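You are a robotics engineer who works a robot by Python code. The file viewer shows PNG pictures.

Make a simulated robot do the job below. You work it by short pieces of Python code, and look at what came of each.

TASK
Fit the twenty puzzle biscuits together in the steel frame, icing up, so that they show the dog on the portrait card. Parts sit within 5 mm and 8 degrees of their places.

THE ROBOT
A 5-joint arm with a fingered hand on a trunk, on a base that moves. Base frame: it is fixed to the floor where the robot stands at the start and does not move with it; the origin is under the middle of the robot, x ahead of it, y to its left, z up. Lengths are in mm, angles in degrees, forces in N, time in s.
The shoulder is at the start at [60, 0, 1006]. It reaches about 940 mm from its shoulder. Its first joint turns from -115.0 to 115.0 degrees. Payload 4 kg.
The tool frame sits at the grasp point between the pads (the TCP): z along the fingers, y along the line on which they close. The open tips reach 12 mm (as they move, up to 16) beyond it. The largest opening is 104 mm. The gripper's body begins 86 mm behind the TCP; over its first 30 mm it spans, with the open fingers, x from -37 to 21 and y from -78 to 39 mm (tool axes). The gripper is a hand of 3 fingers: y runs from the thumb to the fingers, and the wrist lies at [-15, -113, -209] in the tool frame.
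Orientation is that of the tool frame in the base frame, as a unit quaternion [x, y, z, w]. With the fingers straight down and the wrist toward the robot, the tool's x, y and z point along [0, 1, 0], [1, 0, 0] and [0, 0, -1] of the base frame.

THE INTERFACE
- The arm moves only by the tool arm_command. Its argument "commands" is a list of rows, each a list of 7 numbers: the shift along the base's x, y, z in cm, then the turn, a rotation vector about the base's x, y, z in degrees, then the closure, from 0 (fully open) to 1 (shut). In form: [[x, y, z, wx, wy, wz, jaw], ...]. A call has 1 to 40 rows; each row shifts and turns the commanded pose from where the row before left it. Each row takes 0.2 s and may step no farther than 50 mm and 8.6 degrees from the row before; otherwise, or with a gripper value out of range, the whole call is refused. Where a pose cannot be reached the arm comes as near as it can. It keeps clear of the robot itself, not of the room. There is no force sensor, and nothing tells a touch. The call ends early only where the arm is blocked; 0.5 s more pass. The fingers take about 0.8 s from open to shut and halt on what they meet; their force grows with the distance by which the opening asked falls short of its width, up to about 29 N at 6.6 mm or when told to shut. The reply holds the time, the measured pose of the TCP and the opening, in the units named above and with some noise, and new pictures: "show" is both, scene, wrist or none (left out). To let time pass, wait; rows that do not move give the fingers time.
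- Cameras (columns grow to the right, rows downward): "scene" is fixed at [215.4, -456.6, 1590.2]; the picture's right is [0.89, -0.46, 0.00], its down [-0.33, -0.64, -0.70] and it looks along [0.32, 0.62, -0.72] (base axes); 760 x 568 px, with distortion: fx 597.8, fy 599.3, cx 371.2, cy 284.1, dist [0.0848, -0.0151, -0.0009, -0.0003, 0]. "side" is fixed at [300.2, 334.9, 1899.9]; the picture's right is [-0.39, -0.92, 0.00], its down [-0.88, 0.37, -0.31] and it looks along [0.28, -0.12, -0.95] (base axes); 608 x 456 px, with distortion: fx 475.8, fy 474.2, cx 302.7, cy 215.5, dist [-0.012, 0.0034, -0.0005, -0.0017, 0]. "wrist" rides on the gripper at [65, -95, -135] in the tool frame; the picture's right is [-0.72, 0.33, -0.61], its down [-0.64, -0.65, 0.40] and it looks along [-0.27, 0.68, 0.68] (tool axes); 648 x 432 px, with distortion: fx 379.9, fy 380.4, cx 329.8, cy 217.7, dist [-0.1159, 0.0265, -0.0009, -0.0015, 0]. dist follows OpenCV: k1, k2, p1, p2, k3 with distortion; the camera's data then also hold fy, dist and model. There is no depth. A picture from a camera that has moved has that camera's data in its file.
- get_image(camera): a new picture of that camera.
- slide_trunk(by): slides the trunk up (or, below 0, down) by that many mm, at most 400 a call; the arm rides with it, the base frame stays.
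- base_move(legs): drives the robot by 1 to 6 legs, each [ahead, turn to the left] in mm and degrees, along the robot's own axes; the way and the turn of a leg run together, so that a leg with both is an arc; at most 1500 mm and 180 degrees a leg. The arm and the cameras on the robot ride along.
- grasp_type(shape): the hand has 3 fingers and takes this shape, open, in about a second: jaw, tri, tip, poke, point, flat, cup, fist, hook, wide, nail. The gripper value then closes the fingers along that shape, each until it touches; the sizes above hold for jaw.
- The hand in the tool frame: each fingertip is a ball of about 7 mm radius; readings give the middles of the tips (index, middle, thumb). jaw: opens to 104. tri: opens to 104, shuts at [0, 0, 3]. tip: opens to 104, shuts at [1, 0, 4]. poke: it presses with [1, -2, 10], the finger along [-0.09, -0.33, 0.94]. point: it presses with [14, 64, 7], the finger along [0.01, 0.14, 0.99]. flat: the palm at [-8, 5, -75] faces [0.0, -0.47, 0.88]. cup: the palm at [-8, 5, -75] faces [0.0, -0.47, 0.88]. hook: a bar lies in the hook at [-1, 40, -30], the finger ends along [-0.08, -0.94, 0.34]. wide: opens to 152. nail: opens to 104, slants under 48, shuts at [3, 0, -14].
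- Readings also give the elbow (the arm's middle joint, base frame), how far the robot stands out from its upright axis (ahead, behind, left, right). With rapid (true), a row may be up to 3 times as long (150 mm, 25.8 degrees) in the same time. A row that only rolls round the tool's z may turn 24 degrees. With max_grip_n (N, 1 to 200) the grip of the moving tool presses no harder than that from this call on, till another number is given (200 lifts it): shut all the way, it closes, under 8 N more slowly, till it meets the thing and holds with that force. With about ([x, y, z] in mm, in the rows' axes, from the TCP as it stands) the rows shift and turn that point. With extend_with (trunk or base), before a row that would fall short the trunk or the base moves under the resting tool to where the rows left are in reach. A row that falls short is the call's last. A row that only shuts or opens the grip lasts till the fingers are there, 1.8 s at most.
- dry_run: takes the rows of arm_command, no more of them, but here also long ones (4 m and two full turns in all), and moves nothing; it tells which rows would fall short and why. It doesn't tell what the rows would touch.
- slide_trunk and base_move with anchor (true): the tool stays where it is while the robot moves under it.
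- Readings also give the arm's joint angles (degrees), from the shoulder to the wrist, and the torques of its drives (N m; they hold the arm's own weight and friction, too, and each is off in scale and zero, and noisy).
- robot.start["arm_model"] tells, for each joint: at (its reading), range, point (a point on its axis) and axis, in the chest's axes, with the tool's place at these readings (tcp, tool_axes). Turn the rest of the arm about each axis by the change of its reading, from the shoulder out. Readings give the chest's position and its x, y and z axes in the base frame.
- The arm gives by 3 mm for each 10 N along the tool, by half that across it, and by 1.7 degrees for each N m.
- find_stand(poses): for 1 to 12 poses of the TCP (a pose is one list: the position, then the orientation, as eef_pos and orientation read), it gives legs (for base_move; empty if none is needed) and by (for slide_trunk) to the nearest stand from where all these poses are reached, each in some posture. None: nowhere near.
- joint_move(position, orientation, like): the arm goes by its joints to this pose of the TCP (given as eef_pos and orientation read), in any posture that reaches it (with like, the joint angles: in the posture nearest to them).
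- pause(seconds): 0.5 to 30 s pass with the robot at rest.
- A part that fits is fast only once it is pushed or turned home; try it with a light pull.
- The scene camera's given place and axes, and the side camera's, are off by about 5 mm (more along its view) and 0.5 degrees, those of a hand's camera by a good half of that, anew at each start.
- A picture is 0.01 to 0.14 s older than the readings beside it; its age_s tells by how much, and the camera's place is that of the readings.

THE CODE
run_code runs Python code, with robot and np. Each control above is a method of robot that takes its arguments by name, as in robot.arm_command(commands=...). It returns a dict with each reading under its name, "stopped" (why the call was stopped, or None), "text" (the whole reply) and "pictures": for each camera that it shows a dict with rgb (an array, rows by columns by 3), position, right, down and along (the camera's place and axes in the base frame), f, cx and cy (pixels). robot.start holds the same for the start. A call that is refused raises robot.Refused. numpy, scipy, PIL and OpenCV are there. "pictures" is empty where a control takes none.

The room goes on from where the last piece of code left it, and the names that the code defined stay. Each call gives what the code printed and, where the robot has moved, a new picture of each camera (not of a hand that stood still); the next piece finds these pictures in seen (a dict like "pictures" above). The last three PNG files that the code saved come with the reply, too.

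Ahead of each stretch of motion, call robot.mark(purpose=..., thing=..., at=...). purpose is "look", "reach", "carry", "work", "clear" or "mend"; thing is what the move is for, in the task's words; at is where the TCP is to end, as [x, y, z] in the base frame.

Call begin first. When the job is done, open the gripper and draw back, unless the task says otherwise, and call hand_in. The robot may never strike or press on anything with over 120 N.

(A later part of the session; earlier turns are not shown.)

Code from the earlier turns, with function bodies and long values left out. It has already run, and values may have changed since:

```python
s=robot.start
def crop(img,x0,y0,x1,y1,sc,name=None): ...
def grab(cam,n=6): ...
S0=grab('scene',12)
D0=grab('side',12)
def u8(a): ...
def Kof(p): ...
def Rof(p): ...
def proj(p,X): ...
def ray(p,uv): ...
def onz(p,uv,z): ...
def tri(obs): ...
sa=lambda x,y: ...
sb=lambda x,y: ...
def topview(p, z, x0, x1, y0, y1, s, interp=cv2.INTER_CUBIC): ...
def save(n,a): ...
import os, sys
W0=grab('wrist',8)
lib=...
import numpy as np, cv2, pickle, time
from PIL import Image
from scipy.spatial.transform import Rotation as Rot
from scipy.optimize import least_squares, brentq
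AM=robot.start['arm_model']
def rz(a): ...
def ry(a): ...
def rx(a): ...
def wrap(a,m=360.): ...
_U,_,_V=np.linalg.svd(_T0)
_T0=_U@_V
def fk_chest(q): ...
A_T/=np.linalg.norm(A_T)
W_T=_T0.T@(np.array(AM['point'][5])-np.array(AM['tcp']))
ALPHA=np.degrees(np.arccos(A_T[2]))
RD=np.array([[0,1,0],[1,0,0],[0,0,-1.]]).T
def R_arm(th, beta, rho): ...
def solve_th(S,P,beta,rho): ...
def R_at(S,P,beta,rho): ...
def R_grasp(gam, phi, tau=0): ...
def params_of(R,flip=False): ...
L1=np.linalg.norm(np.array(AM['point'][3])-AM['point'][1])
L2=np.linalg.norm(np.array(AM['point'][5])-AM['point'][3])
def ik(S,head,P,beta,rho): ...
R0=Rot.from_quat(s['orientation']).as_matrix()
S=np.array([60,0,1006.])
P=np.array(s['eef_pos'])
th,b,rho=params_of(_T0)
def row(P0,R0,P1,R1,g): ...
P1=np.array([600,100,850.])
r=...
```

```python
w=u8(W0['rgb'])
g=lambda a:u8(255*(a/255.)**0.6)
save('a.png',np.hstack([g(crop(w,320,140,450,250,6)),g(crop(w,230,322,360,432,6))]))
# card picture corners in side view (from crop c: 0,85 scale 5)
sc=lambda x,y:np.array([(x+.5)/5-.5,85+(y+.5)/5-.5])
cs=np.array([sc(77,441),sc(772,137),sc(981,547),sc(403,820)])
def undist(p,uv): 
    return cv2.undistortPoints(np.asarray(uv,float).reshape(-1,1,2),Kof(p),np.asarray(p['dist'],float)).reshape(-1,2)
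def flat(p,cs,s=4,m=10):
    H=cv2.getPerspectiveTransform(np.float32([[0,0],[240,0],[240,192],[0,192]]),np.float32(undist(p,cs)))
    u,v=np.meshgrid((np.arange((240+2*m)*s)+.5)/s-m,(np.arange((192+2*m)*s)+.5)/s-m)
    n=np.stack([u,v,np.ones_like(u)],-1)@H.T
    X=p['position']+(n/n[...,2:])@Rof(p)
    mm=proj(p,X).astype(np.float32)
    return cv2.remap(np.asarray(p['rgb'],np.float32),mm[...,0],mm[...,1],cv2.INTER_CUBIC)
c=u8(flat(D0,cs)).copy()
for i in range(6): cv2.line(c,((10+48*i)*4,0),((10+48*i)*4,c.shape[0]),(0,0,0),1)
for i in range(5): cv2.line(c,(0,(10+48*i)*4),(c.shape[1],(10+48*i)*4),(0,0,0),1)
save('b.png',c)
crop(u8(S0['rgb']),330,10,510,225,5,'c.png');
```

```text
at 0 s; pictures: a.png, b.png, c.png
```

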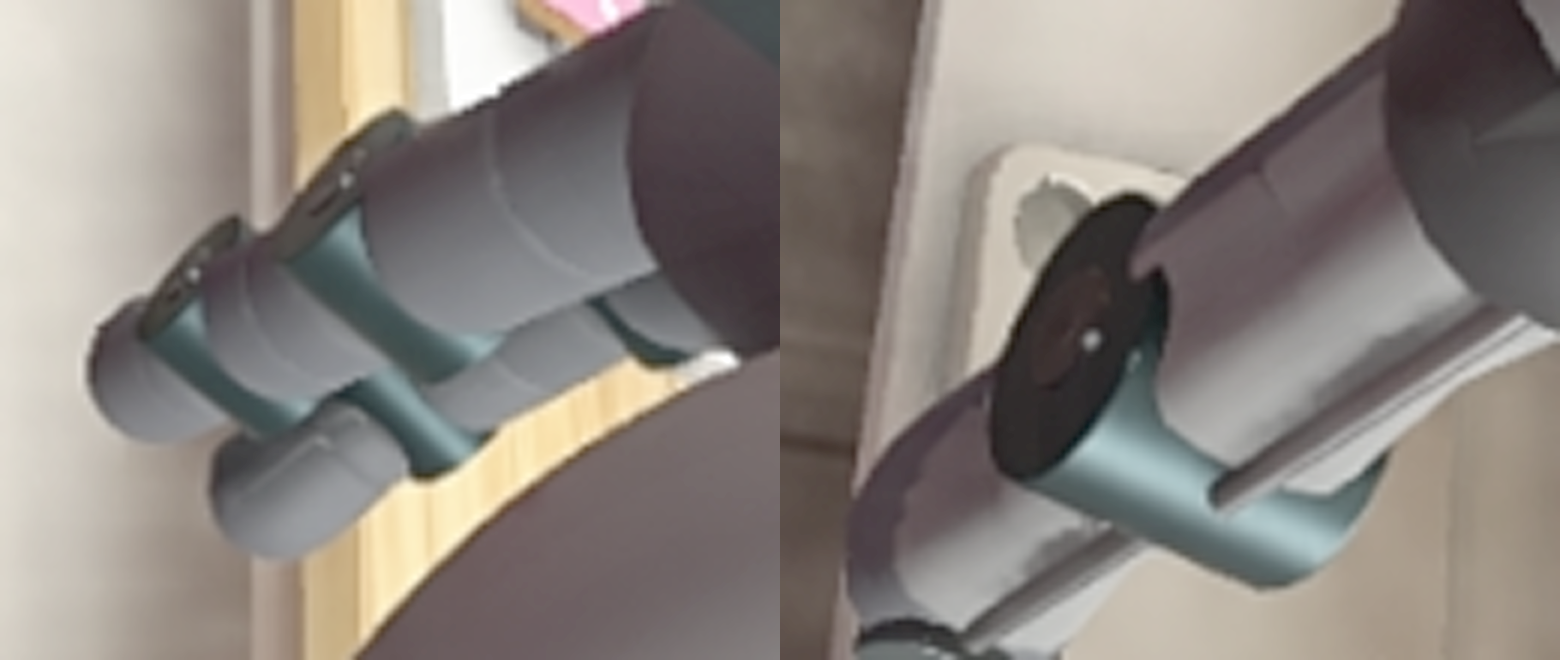

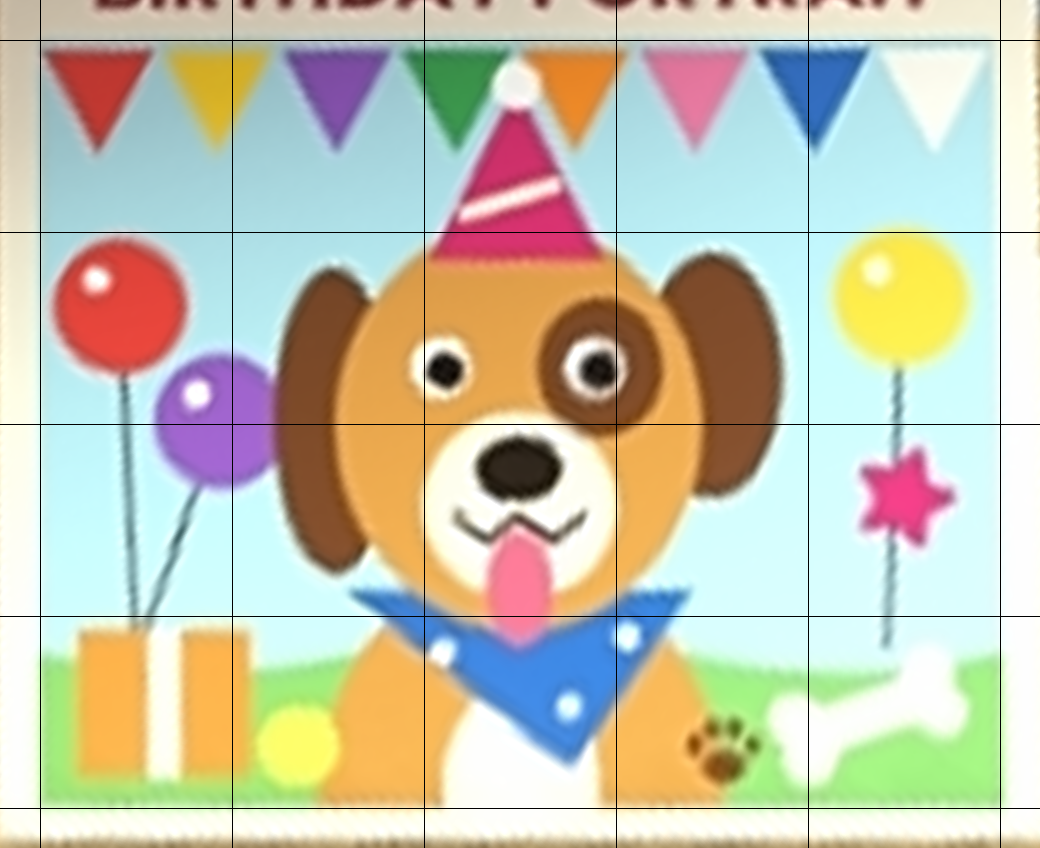

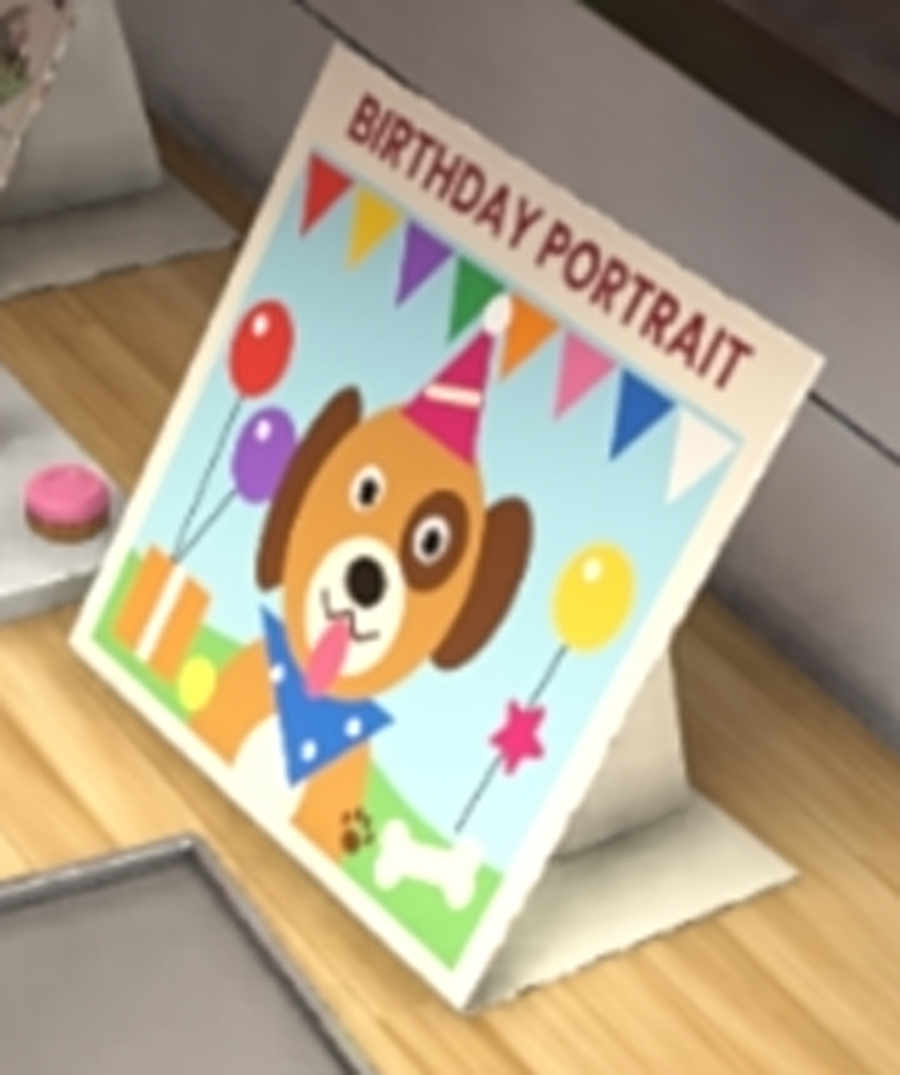

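```python
sd=lambda x,y:np.array([330+(x+.5)/5-.5,10+(y+.5)/5-.5])
CARD=[tri([(S0,sd(*a)),(D0,sc(*b))])[0] for a,b in [((826,356),(753,45)),((465,1010),(1017,547)),((70,640),(390,845)),((312,146),(77,441))]]
print(np.array(CARD))
lib2='''
LOG=[];PICS=[]
def note(r,tag=''):
    global CUR
    d={k:v for k,v in r.items() if k not in('pictures','text')};d['tag']=tag;LOG.append(d);CUR=d
    if r.get('stopped'): print('STOPPED',tag,r['stopped'])
    return d
def brief(d=None):
    d=d or CUR
    print(d['tag'],'t',d['time'],'P',d['eef_pos'],'par',np.round(params_of(Rot.from_quat(d['orientation']).as_matrix(),d['joint angles'][1]+d['joint angles'][3]+d['joint angles'][5]>180),2),'gap',d['finger_gap'],'base',d['robot x, y, heading'],'chest',d['chest position'],'head',round(np.degrees(np.arctan2(d['chest axes'][0][1],d['chest axes'][0][0])),2),'tips',d['fingertips'])
def snap(tag,n=3):
    p=grab('wrist',n);del p['all'];p['tag']=tag;p['read']=CUR;PICS.append(p);return p
'''
exec(lib2);open('lib2.py','w').write(lib2)
note(s,'start');W0['tag']='start';W0['read']=CUR;PICS.append(W0)
robot.mark(purpose='reach',thing='puzzle biscuit (top right corner)',at=[785,150,770])
r=robot.base_move(legs=[[150,0],[0,-90]]);note(r,'rail');print(r['text'])
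p=snap('rail');print(p['position'],p['age_s'])
```

```text
[[ 942.96   415.908 1014.398]
 [ 792.438  403.577  755.824]
 [ 761.169  737.654  762.582]
 [ 892.382  736.423  981.795]]
time: 5.1
eef_pos: [517.7, -180.0, 1018.3]
orientation: [0.825, 0.566, 0.004, -0.003]
finger_gap: 103.6
shape: jaw
fingertips: [[5.6, 57.5, 2.3], [-11.3, 59.2, 4.1], [0.4, -58.7, 1.5]]
joint angles: [-69.8, -17.6, 0.0, 132.0, 0.0, 28.6, 0.9]
joint torques: [0.2, -3.95, 0.01, -7.46, 0.04, -0.71, 0.05]
elbow: [89.4, -40.8, 1341.8]
trunk travel left (down, up): [-519.0, 471.0]
robot x, y, heading: [150.0, 1.0, -90.2]
stands out: [286.0, 286.0, 437.0, 326.0]
chest position: [152.6, 0.4, 1004.3]
chest axes: [[-0.004, -1.0, 0.0], [1.0, -0.004, -0.0001], [0.0001, 0.0, 1.0]]
[ 453.3  -86.9 1154. ] 0.077
at 5 s; pictures: scene, wrist, side
```

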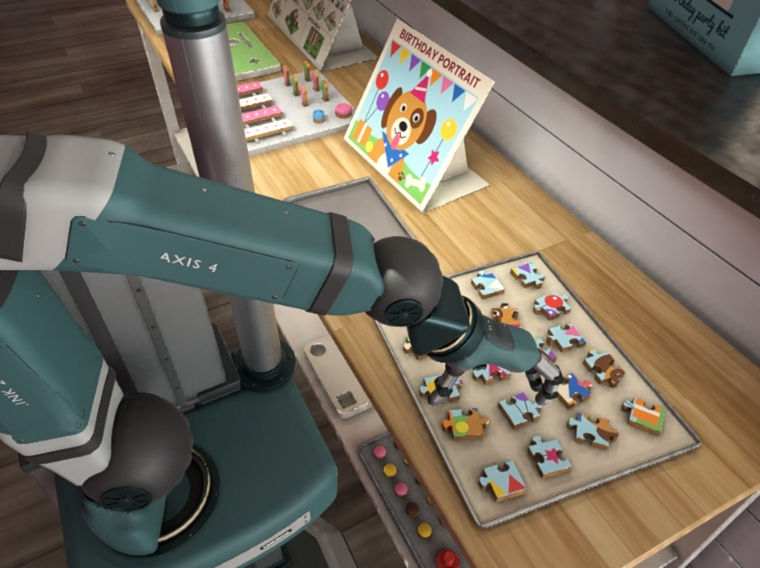

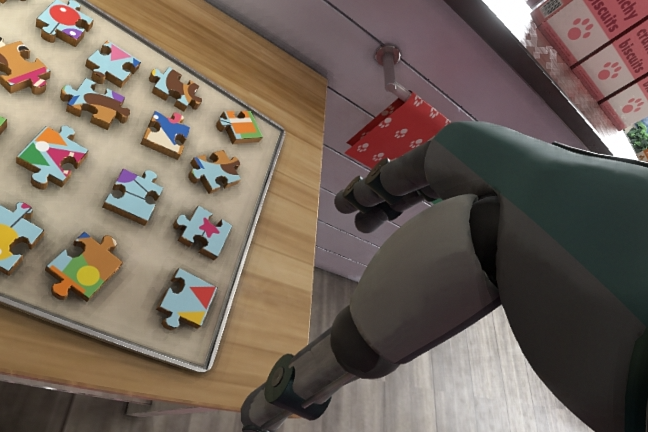

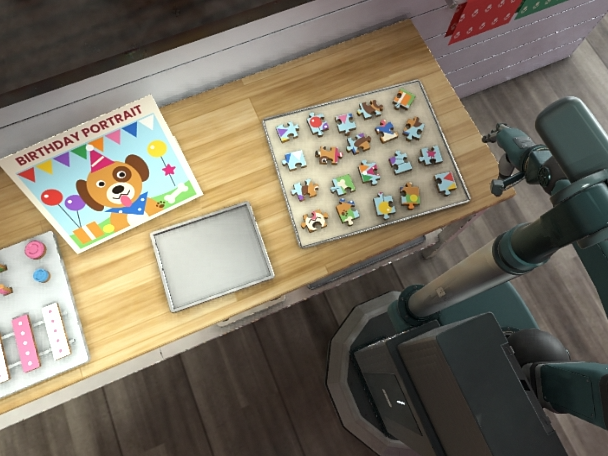

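```python
S1=seen['scene'];D1=seen['side']
print('mast foot',tri([(S1,np.array([265,366.])),(D1,np.array([411,305.]))]))
print('mast collar',tri([(S1,np.array([192,22.])),(D1,np.array([512,250.]))]))
crop(u8(p['rgb']),0,140,250,390,6,'a.png')
save('b.png',topview(p,765,520,800,-240,40,5))
```

```text
mast foot (array([324.077,  73.834, 884.216]), [array([ 3.8, -1.3]), array([0.9, 2.6])])
mast collar (array([ 322.358,   66.243, 1375.285]), [array([ 4.2, -1.1]), array([1., 3.])])
at 5 s; pictures: a.png, b.png
```

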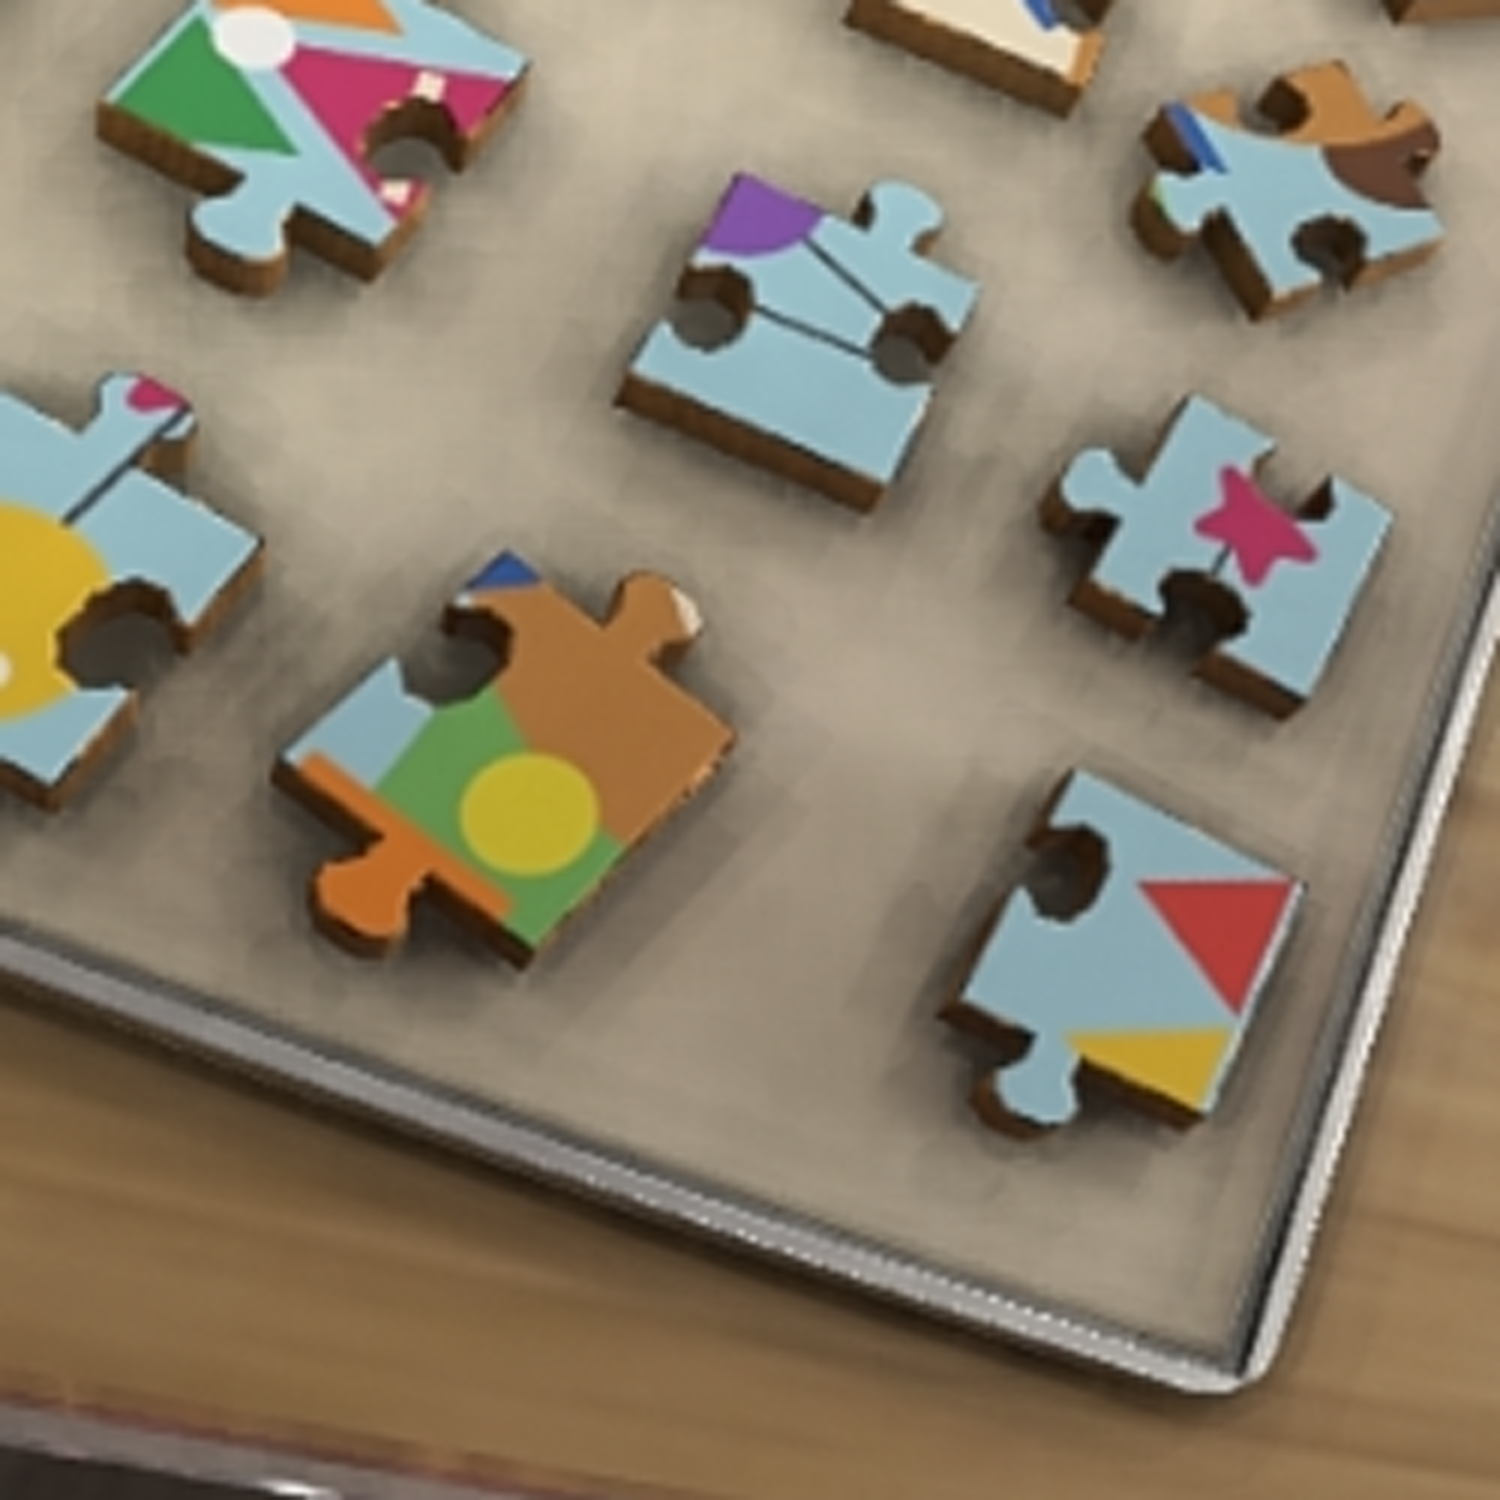

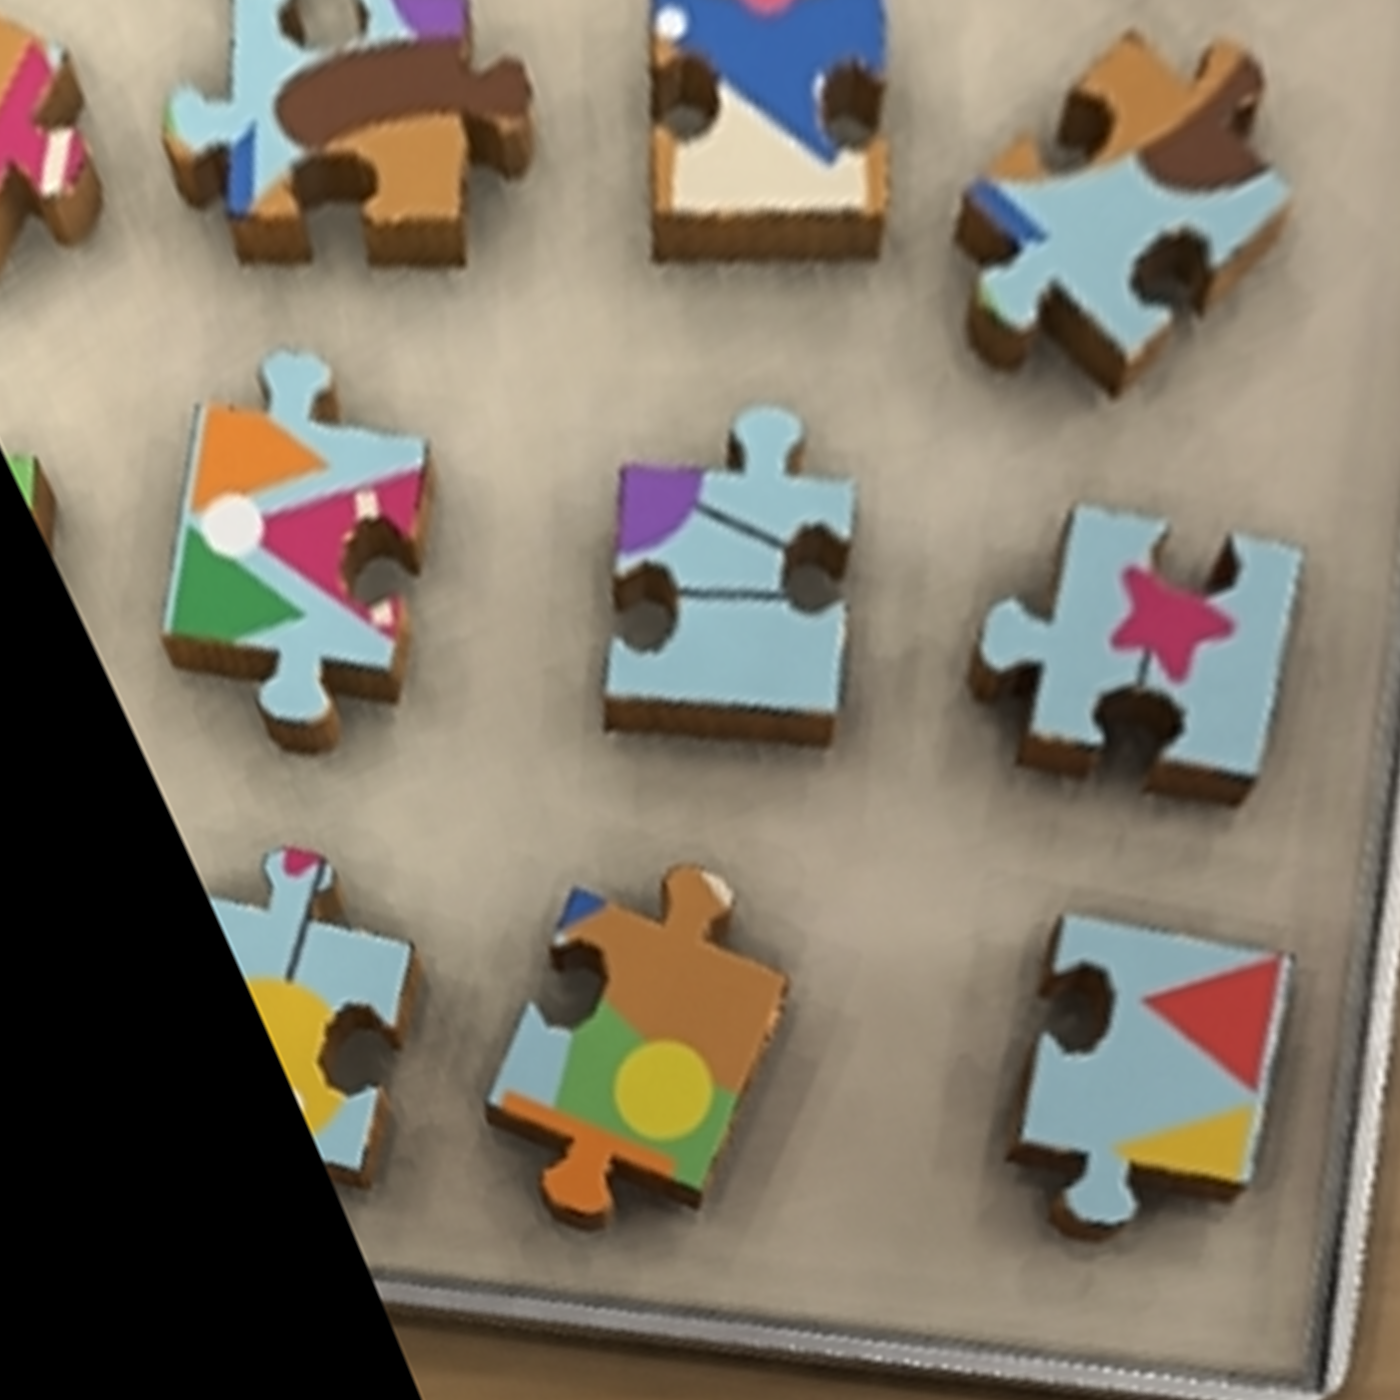

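```python
robot.mark(purpose='reach',thing='puzzle biscuit (top right corner)',at=[789,132,770])
r=robot.base_move(legs=[[-210,0]]);note(r,'b1 stand');brief()
p=snap('b1 stand')
r=robot.grasp_type(shape='tip');note(r,'tip');brief()
p=snap('tip shape')
```

```text
b1 stand t 6.8 P [517.8, 26.7, 1018.1] par [-20.34  36.98   0.95] gap 103.6 base [153.4, 205.0, -89.9] chest [153.2, 207.1, 1005.6] head -90.24 tips [[5.6, 57.5, 2.3], [-11.3, 59.2, 4.1], [0.4, -58.7, 1.5]]
tip t 7.7 P [517.9, 27.2, 1019.5] par [-20.34  36.98   0.95] gap 98.4 base [153.4, 204.8, -89.9] chest [153.2, 207.6, 1005.6] head -90.23 tips [[0.6, 57.8, 2.6], [-9.1, -2.7, -44.7], [0.4, -58.7, 1.5]]
at 8 s; pictures: scene, wrist, side
```

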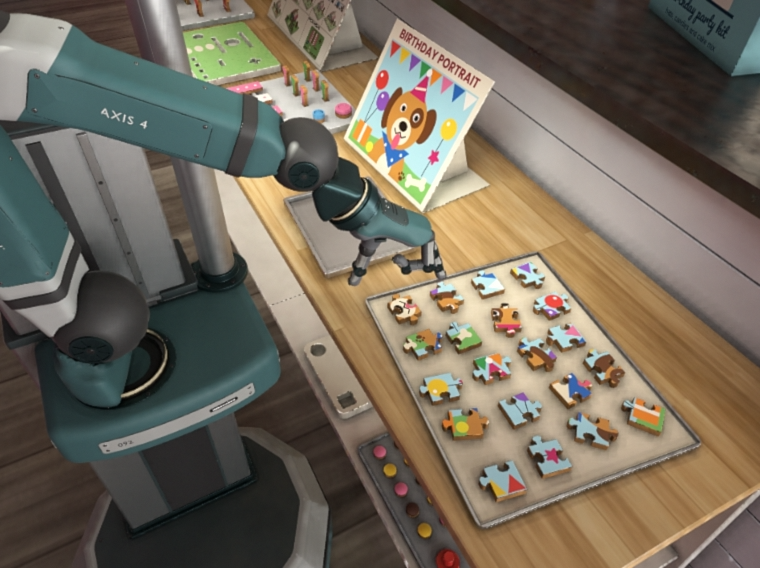

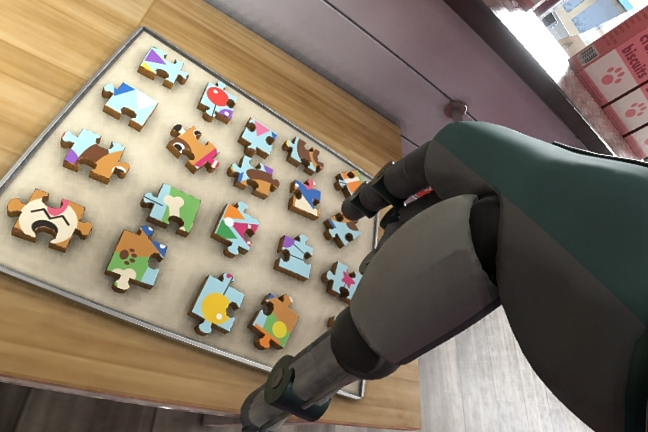

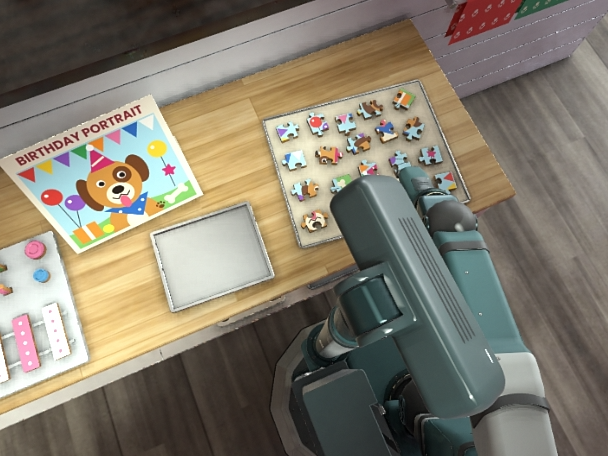

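```python
for q in PICS+[dict(seen['wrist'],tag='seen',read=CUR)]:
    d=q['read'];Rt=Rot.from_quat(d['orientation']).as_matrix()
    print(q['tag'],q['position'],q['right'],q['along'],'| in tool',Rt.T@(q['position']-d['eef_pos']),(Rof(q)@Rt).round(4).ravel())
p=PICS[-1]
save('a.png',topview(p,765,540,920,-130,230,4))
```

```text
start [  86.5  301.  1153.9] [0.793 0.047 0.607] [ 0.489  0.546 -0.68 ] | in tool [  63.522  -93.926 -134.33 ] [-0.719  0.326 -0.613 -0.641 -0.652  0.405 -0.268  0.684  0.678]
rail [ 453.3  -86.9 1154. ] [ 0.044 -0.794  0.606] [ 0.544 -0.49  -0.681] | in tool [  65.034  -93.649 -135.018] [-0.719  0.327 -0.614 -0.641 -0.652  0.404 -0.268  0.684  0.678]
b1 stand [ 453.9  119.2 1153.6] [ 0.042 -0.794  0.607] [ 0.542 -0.492 -0.681] | in tool [  64.652  -92.967 -134.822] [-0.719  0.324 -0.614 -0.64  -0.654  0.404 -0.271  0.683  0.678]
tip shape [ 454.2  121.3 1152.6] [ 0.042 -0.794  0.607] [ 0.543 -0.492 -0.681] | in tool [  66.193  -93.355 -132.406] [-0.719  0.325 -0.614 -0.64  -0.653  0.404 -0.27   0.684  0.678]
seen [ 454.2  121.3 1152.6] [ 0.042 -0.794  0.607] [ 0.543 -0.492 -0.681] | in tool [  66.193  -93.355 -132.406] [-0.719  0.325 -0.614 -0.64  -0.653  0.404 -0.27   0.684  0.678]
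at 8 s; pictures: a.png
```

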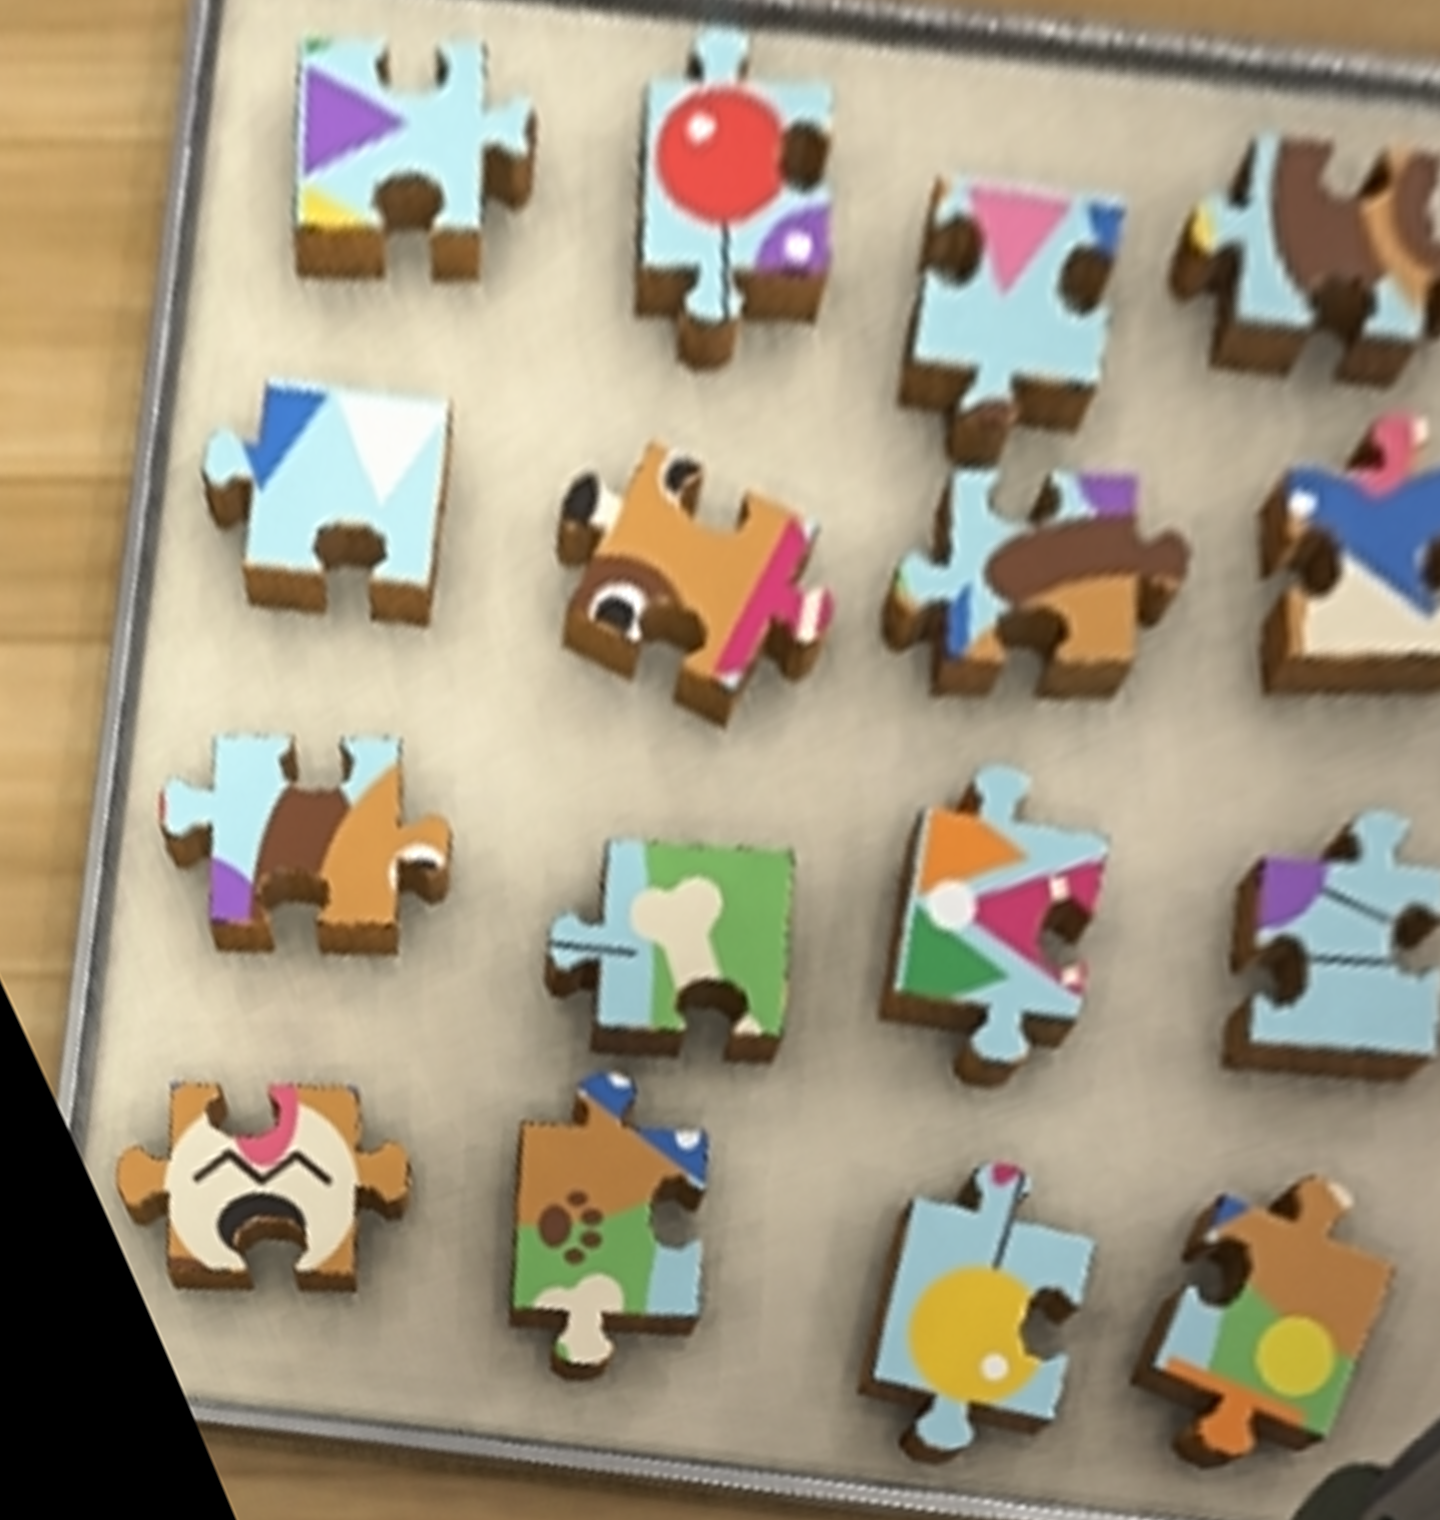

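```python
lib3='''
from scipy.ndimage import map_coordinates
KEYS=[(r,c) for r in range(4) for c in range(5)]
def sides(k):
    r,c=k;ev=(r+c)%2==0
    # (outward normal, type, edge id); type 1 knob, -1 socket, 0 flat
    return [((1,0),0 if r==0 else(-1 if ev else 1),('h',r-1,c)),((0,1),0 if c==0 else(1 if ev else -1),('v',r,c-1)),
            ((-1,0),0 if r==3 else(-1 if ev else 1),('h',r,c)),((0,-1),0 if c==4 else(1 if ev else -1),('v',r,c))]
EDG=sorted({e for k in KEYS for n,t,e in sides(k) if t})
# shape: h, knob neck hw, knob a(lateral), knob b(outward), knob centre, socket mouth hw, a, b, centre depth
def outline(k,sh=None,off=None,dense=1):
    sh=SH if sh is None else sh;off=OFF if off is None else off
    h=sh[0];P=[];N=[];G=[]
    for i,(n,t,e) in enumerate(sides(k)):
        n=np.array(n,float);tg=np.abs(n[::-1])
        if t==0:
            s=np.linspace(-h+1.8,h-1.8,18*dense);P.append(n*h+np.outer(s,tg));N.append(np.tile(n,(len(s),1)));G+=[i]*len(s);continue
        o=off[e];w,a,b,c=sh[1:5] if t>0 else sh[5:9]
        m=max(w+2.0,0)
        s=np.r_[np.linspace(-h+1.8,o-m,6*dense),np.linspace(o+m,h-1.8,6*dense)];P.append(n*h+np.outer(s,tg));N.append(np.tile(n,(len(s),1)));G+=[i]*len(s)
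        an=np.radians(np.linspace(-118,118,15*dense))
        P.append(n*h+tg*o+np.outer(a*np.sin(an),tg)+t*np.outer(c+b*np.cos(an),n))
        nn=t*np.outer(np.sin(an)/a,tg)+np.outer(np.cos(an)/b,n);N.append(nn/np.linalg.norm(nn,axis=1,keepdims=True));G+=[4+i]*len(an)
        if t>0:
            P.append(np.array([n*(h+1.8)+tg*(o+w),n*(h+1.8)+tg*(o-w)]));N.append(np.array([tg,-tg]));G+=[8+i]*2
    return np.vstack(P),np.vstack(N),np.array(G)
def polygon(k,sh=None,off=None):
    sh=SH if sh is None else sh;off=OFF if off is None else off
    h=sh[0];P=[]
    for n,t,e in sides(k):
        n=np.array(n,float);d=np.array([-n[1],n[0]]);tg=np.abs(n[::-1])
        P.append(n*h-d*h)
        if t:
            w,a,b,c=sh[1:5] if t>0 else sh[5:9];o=n*h+tg*off[e]
            am=np.pi-np.arcsin(min(w/a,1));an=np.linspace(-am,am,21)
            P.append(o-d*w)
            for x in an: P.append(o+d*a*np.sin(x)+t*n*max(c+b*np.cos(x),0))
            P.append(o+d*w)
    return np.array(P)
def cellc(k,pitch=48.): return np.array([(1.5-k[0])*pitch,(2-k[1])*pitch])
def texcol(k,P):
    q=P+cellc(k);u=(120-q[...,1]+10)*4-.5;v=(96-q[...,0]+10)*4-.5
    return np.stack([map_coordinates(TEX[...,i],[v,u],order=1,mode='nearest') for i in range(3)],-1)
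def r2(a): a=np.radians(a);return np.array([[np.cos(a),-np.sin(a)],[np.sin(a),np.cos(a)]])
def toW(pose,P,z): 
    Q=P@r2(pose[2]).T+pose[:2];return np.concatenate([Q,np.full(Q.shape[:-1]+(1,),z)],-1)
def samp(img,uv):
    uv=uv.astype(np.float32);sh=uv.shape[:-1];uv=uv.reshape(sh[0],-1,2)
    return cv2.remap(img,uv[...,0],uv[...,1],cv2.INTER_CUBIC,borderMode=cv2.BORDER_REPLICATE).reshape(*sh,-1)
def edges(p,X,Xn,Xt,R=2.5,mask=None,inside=None,minG=8):
    # X points, Xn points stepped outward, Xt points stepped along the edge
    img=np.asarray(p['rgb'],np.float32);u=proj(p,X);t=proj(p,Xt)-u;t/=np.linalg.norm(t,axis=1,keepdims=True)
    n=np.c_[-t[:,1],t[:,0]];n*=np.sign(((proj(p,Xn)-u)*n).sum(1))[:,None]
    s=np.arange(-R-2,R+2.01,.25)
    pr=0
    for dt in(-.7,0,.7): pr=pr+samp(img,u[:,None]+s[None,:,None]*n[:,None]+dt*t[:,None])/3
    g=np.zeros(pr.shape[:2]);g[:,2:-2]=np.linalg.norm(pr[:,4:]-pr[:,:-4],axis=2)
    lm=np.zeros_like(g,bool);lm[:,1:-1]=(g[:,1:-1]>=g[:,:-2])&(g[:,1:-1]>g[:,2:]);lm&=(np.abs(s)<=R)[None]
    sc=np.sqrt(g)*lm*np.exp(-.5*(s/(R*.9))**2)[None]
    if inside is not None:
        pin=np.roll(pr,6,axis=1);a=pin/(np.linalg.norm(pin,axis=2,keepdims=True)+1);b=inside/(np.linalg.norm(inside,axis=1,keepdims=True)+1)
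        d=np.linalg.norm(a-b[:,None],axis=2);rat=np.linalg.norm(pin,axis=2)/(np.linalg.norm(inside,axis=1)[:,None]+1)
        sc=sc*(0.15+np.exp(-.5*(d/.12)**2)*np.clip(rat/.6,0,1)**2)
    j=np.clip(sc.argmax(1),1,len(s)-2);i=np.arange(len(u));g0,g1,g2=g[i,j-1],g[i,j],g[i,j+1]
    d=s[j]+.25*np.clip(.5*(g0-g2)/np.minimum(g0-2*g1+g2,-1e-6),-1,1)
    H,Wd=img.shape[:2];ok=(sc[i,j]>0)&(g1>minG)&(u[:,0]>3)&(u[:,0]<Wd-4)&(u[:,1]>3)&(u[:,1]<H-4)
    if mask is not None: ok&=~mask[np.clip(u[:,1].round().astype(int),0,H-1),np.clip(u[:,0].round().astype(int),0,Wd-1)]
    return u+d[:,None]*n,n,ok,np.clip(g1/40,0.2,1)
def piece_edges(p,k,f,R=2.5,dense=1):
    P,N,G=outline(k,dense=dense);T=np.c_[-N[:,1],N[:,0]]
    return edges(p,f(P),f(P+.3*N),f(P+.3*T),R,p.get('mask'),texcol(k,P-1.6*N))
def coarse(p,k,pose,z,rng=14,arng=9):
    m=np.zeros((400,400),np.uint8);cv2.fillPoly(m,[np.int32((polygon(k)[:,::-1]*4+200)*16)],1,shift=4);m=cv2.erode(m,np.ones((5,5),np.uint8))
    g=np.arange(-40,40.1,1.);L=np.stack(np.meshgrid(g,g,indexing='ij'),-1)
    M=m[np.clip(L[...,0]*4+200,0,399).astype(int),np.clip(L[...,1]*4+200,0,399).astype(int)].astype(np.float32)
    T=texcol(k,L).astype(np.float32);g2=np.arange(-40-rng,40.1+rng,1.);L2_=np.stack(np.meshgrid(g2,g2,indexing='ij'),-1);best=(-9,)
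    ring=(cv2.dilate(M,np.ones((7,7),np.uint8))-cv2.dilate(M,np.ones((3,3),np.uint8)));T=T*M[...,None]+ring[...,None]*np.float32([140,115,85]);M2=np.clip(M+.5*ring,0,1)
    for a in np.arange(-arng,arng+.1,1.5):
        ps=np.array([pose[0],pose[1],pose[2]+a]);I=samp(np.asarray(p['rgb'],np.float32),proj(p,toW(ps,L2_,z)))
        c=np.nan_to_num(cv2.matchTemplate(I,T,cv2.TM_CCOEFF_NORMED,mask=np.dstack([M2]*3)),nan=-1,posinf=-1,neginf=-1);i,j=np.unravel_index(c.argmax(),c.shape)
        if c[i,j]>best[0]: best=(c[i,j],np.r_[ps[:2]+r2(ps[2])@[i-rng,j-rng],ps[2]])
    return best
def fit2(p,k,pose,z,Rs=(3,2,1.5),dense=1):
    P,N,G=outline(k,dense=dense);pose=np.array(pose,float)
    for R in Rs:
        m,n,ok,w=piece_edges(p,k,lambda Q:toW(pose,Q,z),R,dense)
        if ok.sum()<15: return pose,9,ok.sum()
        f=lambda x:(((proj(p,toW(x,P,z))-m)*n).sum(1)*w)[ok]
        pose=least_squares(f,pose,loss='cauchy',f_scale=R/4).x
    return pose,np.median(np.abs(f(pose))),ok.sum()
def draw(img,uv,sc,x0=0,y0=0,col=(255,0,0),closed=True):
    cv2.polylines(img,[np.int32(((uv-[x0,y0]+.5)*sc-.5)*16)],closed,col,1,cv2.LINE_AA,4)
def hand_mask(extra=()):
    m=np.zeros((432,648),np.uint8)
    cv2.fillPoly(m,[np.int32([(648,150),(555,138),(490,116),(445,118),(425,138),(385,155),(350,182),(333,208),(350,226),(362,232),(355,262),(346,300),(325,325),(293,350),(272,358),(262,386),(238,402),(234,432),(320,432),(338,400),(372,384),(400,376),(498,310),(515,360),(560,415),(585,432),(648,432)])],1)
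    for e in extra: cv2.fillPoly(m,[np.int32(e)],1)
    return m.astype(bool)
'''
exec(lib3);open('lib3.py','w').write(lib3)
TEX=flat(D0,cs)
SH=np.array([23.2,4.7,6.9,6.2,7.6,6.5,8.6,7.6,5.8]);OFF={e:0. for e in EDG}
INIT={(0,1):(873,140,90),(1,0):(868,57,-2),(0,3):(836,-15,-5),(1,3):(848,-95,177),(3,0):(835,-195,127),(0,4):(785,150,-3),(1,2):(765,62,-120),(2,1):(763,-20,-90),(3,2):(765,-105,0),(2,3):(742,-178,-40),(1,1):(697,160,-4),(3,4):(674,63,88),(0,2):(678,-13,82),(2,0):(668,-100,87),(2,4):(658,-185,-7),(2,2):(612,170,180),(3,3):(605,83,-92),(1,4):(582,-10,168),(3,1):(578,-82,62),(0,0):(578,-185,-98)}
HM=hand_mask()
for q in PICS: q['mask']=HM
VIEWS=[S0,D0,PICS[1],PICS[3]];SHIFT=[(0,0),(7,0),(16,-5),(12,-5)]
FIT={}
for vi,q in enumerate(VIEWS):
    for k in KEYS:
        g=np.array(INIT[k],float);g[:2]+=SHIFT[vi];u=proj(q,toW(g,polygon(k),765))
        H_,W_=q['rgb'].shape[:2]
        if u.min()<2 or u[:,0].max()>W_-3 or u[:,1].max()>H_-3: continue
        if 'mask' in q and q['mask'][u[:,1].astype(int),u[:,0].astype(int)].mean()>.1: continue
        sc_,ps=coarse(q,k,g,765);ps2,e,n=fit2(q,k,ps,765);FIT[vi,k]=ps2
        if vi==3 or sc_<.7: print(vi,k,round(sc_,2),ps.round(1),ps2.round(1),round(e,2),n)
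q=VIEWS[3];im=crop(u8(q['rgb']),0,30,370,370,4)
for k in KEYS:
    if (3,k) in FIT: draw(im,proj(q,toW(FIT[3,k],polygon(k),765)),4,0,30)
save('a.png',im)
```

```text
0 (0, 1) 0.69 [870. 139.  90.] [869.6 137.4  92. ] 0.35 94
0 (2, 0) 0.63 [666.  -99.9  88.5] [665.8 -99.4  86.2] 0.18 85
1 (0, 1) 0.57 [877.1 137.9  91.5] [875.5 138.5  89.4] 0.23 99
1 (2, 0) 0.52 [673.  -99.9  88.5] [672.8 -99.5  85.7] 0.2 99
2 (2, 0) 0.56 [ 683.  -106.    88.5] [ 682.4 -106.    86. ] 0.19 80
3 (0, 1) 0.66 [888.1 132.1  91.5] [886.7 132.4  89.7] 0.31 92
3 (0, 2) 0.84 [692.6 -21.4  82. ] [691.2 -20.2  80.3] 0.24 91
3 (0, 3) 0.73 [851.2 -24.7 -11. ] [851.2 -25.1  -9. ] 0.27 96
3 (0, 4) 0.79 [799.7 142.6  -7.5] [799.1 143.2  -6.8] 0.16 86
3 (1, 0) 0.77 [875.8  45.1  -2. ] [876.3  45.3  -1.2] 0.2 93
3 (1, 1) 0.87 [713.8 152.5  -5.5] [713.2 153.5  -6.5] 0.56 103
3 (1, 2) 0.8 [ 779.2   57.  -115.5] [ 779.1   56.4 -115.4] 0.43 107
3 (1, 3) 0.88 [ 860.5 -105.1  174. ] [ 860.8 -104.7  173.8] 0.15 104
3 (1, 4) 0.89 [592.8 -15.7 166.5] [592.8 -15.9 166.8] 0.15 98
3 (2, 0) 0.5 [ 680.9 -108.    88.5] [ 681.1 -107.4   85.9] 0.18 82
3 (2, 1) 0.86 [778. -30. -90.] [778.4 -30.7 -90.8] 0.32 104
3 (2, 2) 0.83 [626.  165.1 181.5] [625.9 164.6 179.2] 0.28 104
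3 (2, 4) 0.51 [ 670.1 -194.1  -13. ] [ 670.5 -194.5  -10.8] 0.21 57
3 (3, 0) 0.56 [ 853.7 -206.3  124. ] [ 853.9 -205.9  123.7] 0.18 53
3 (3, 1) 0.77 [591.4 -88.7  66.5] [591.  -88.9  67.3] 0.16 96
3 (3, 2) 0.89 [ 779. -115.    0.] [ 779.4 -115.7   -0. ] 0.2 99
3 (3, 3) 0.83 [616.   78.1 -93.5] [615.1  77.2 -92.7] 0.28 89
3 (3, 4) 0.72 [684.9  56.   88. ] [685.5  56.   86.5] 0.22 85
at 8 s; pictures: a.png
```

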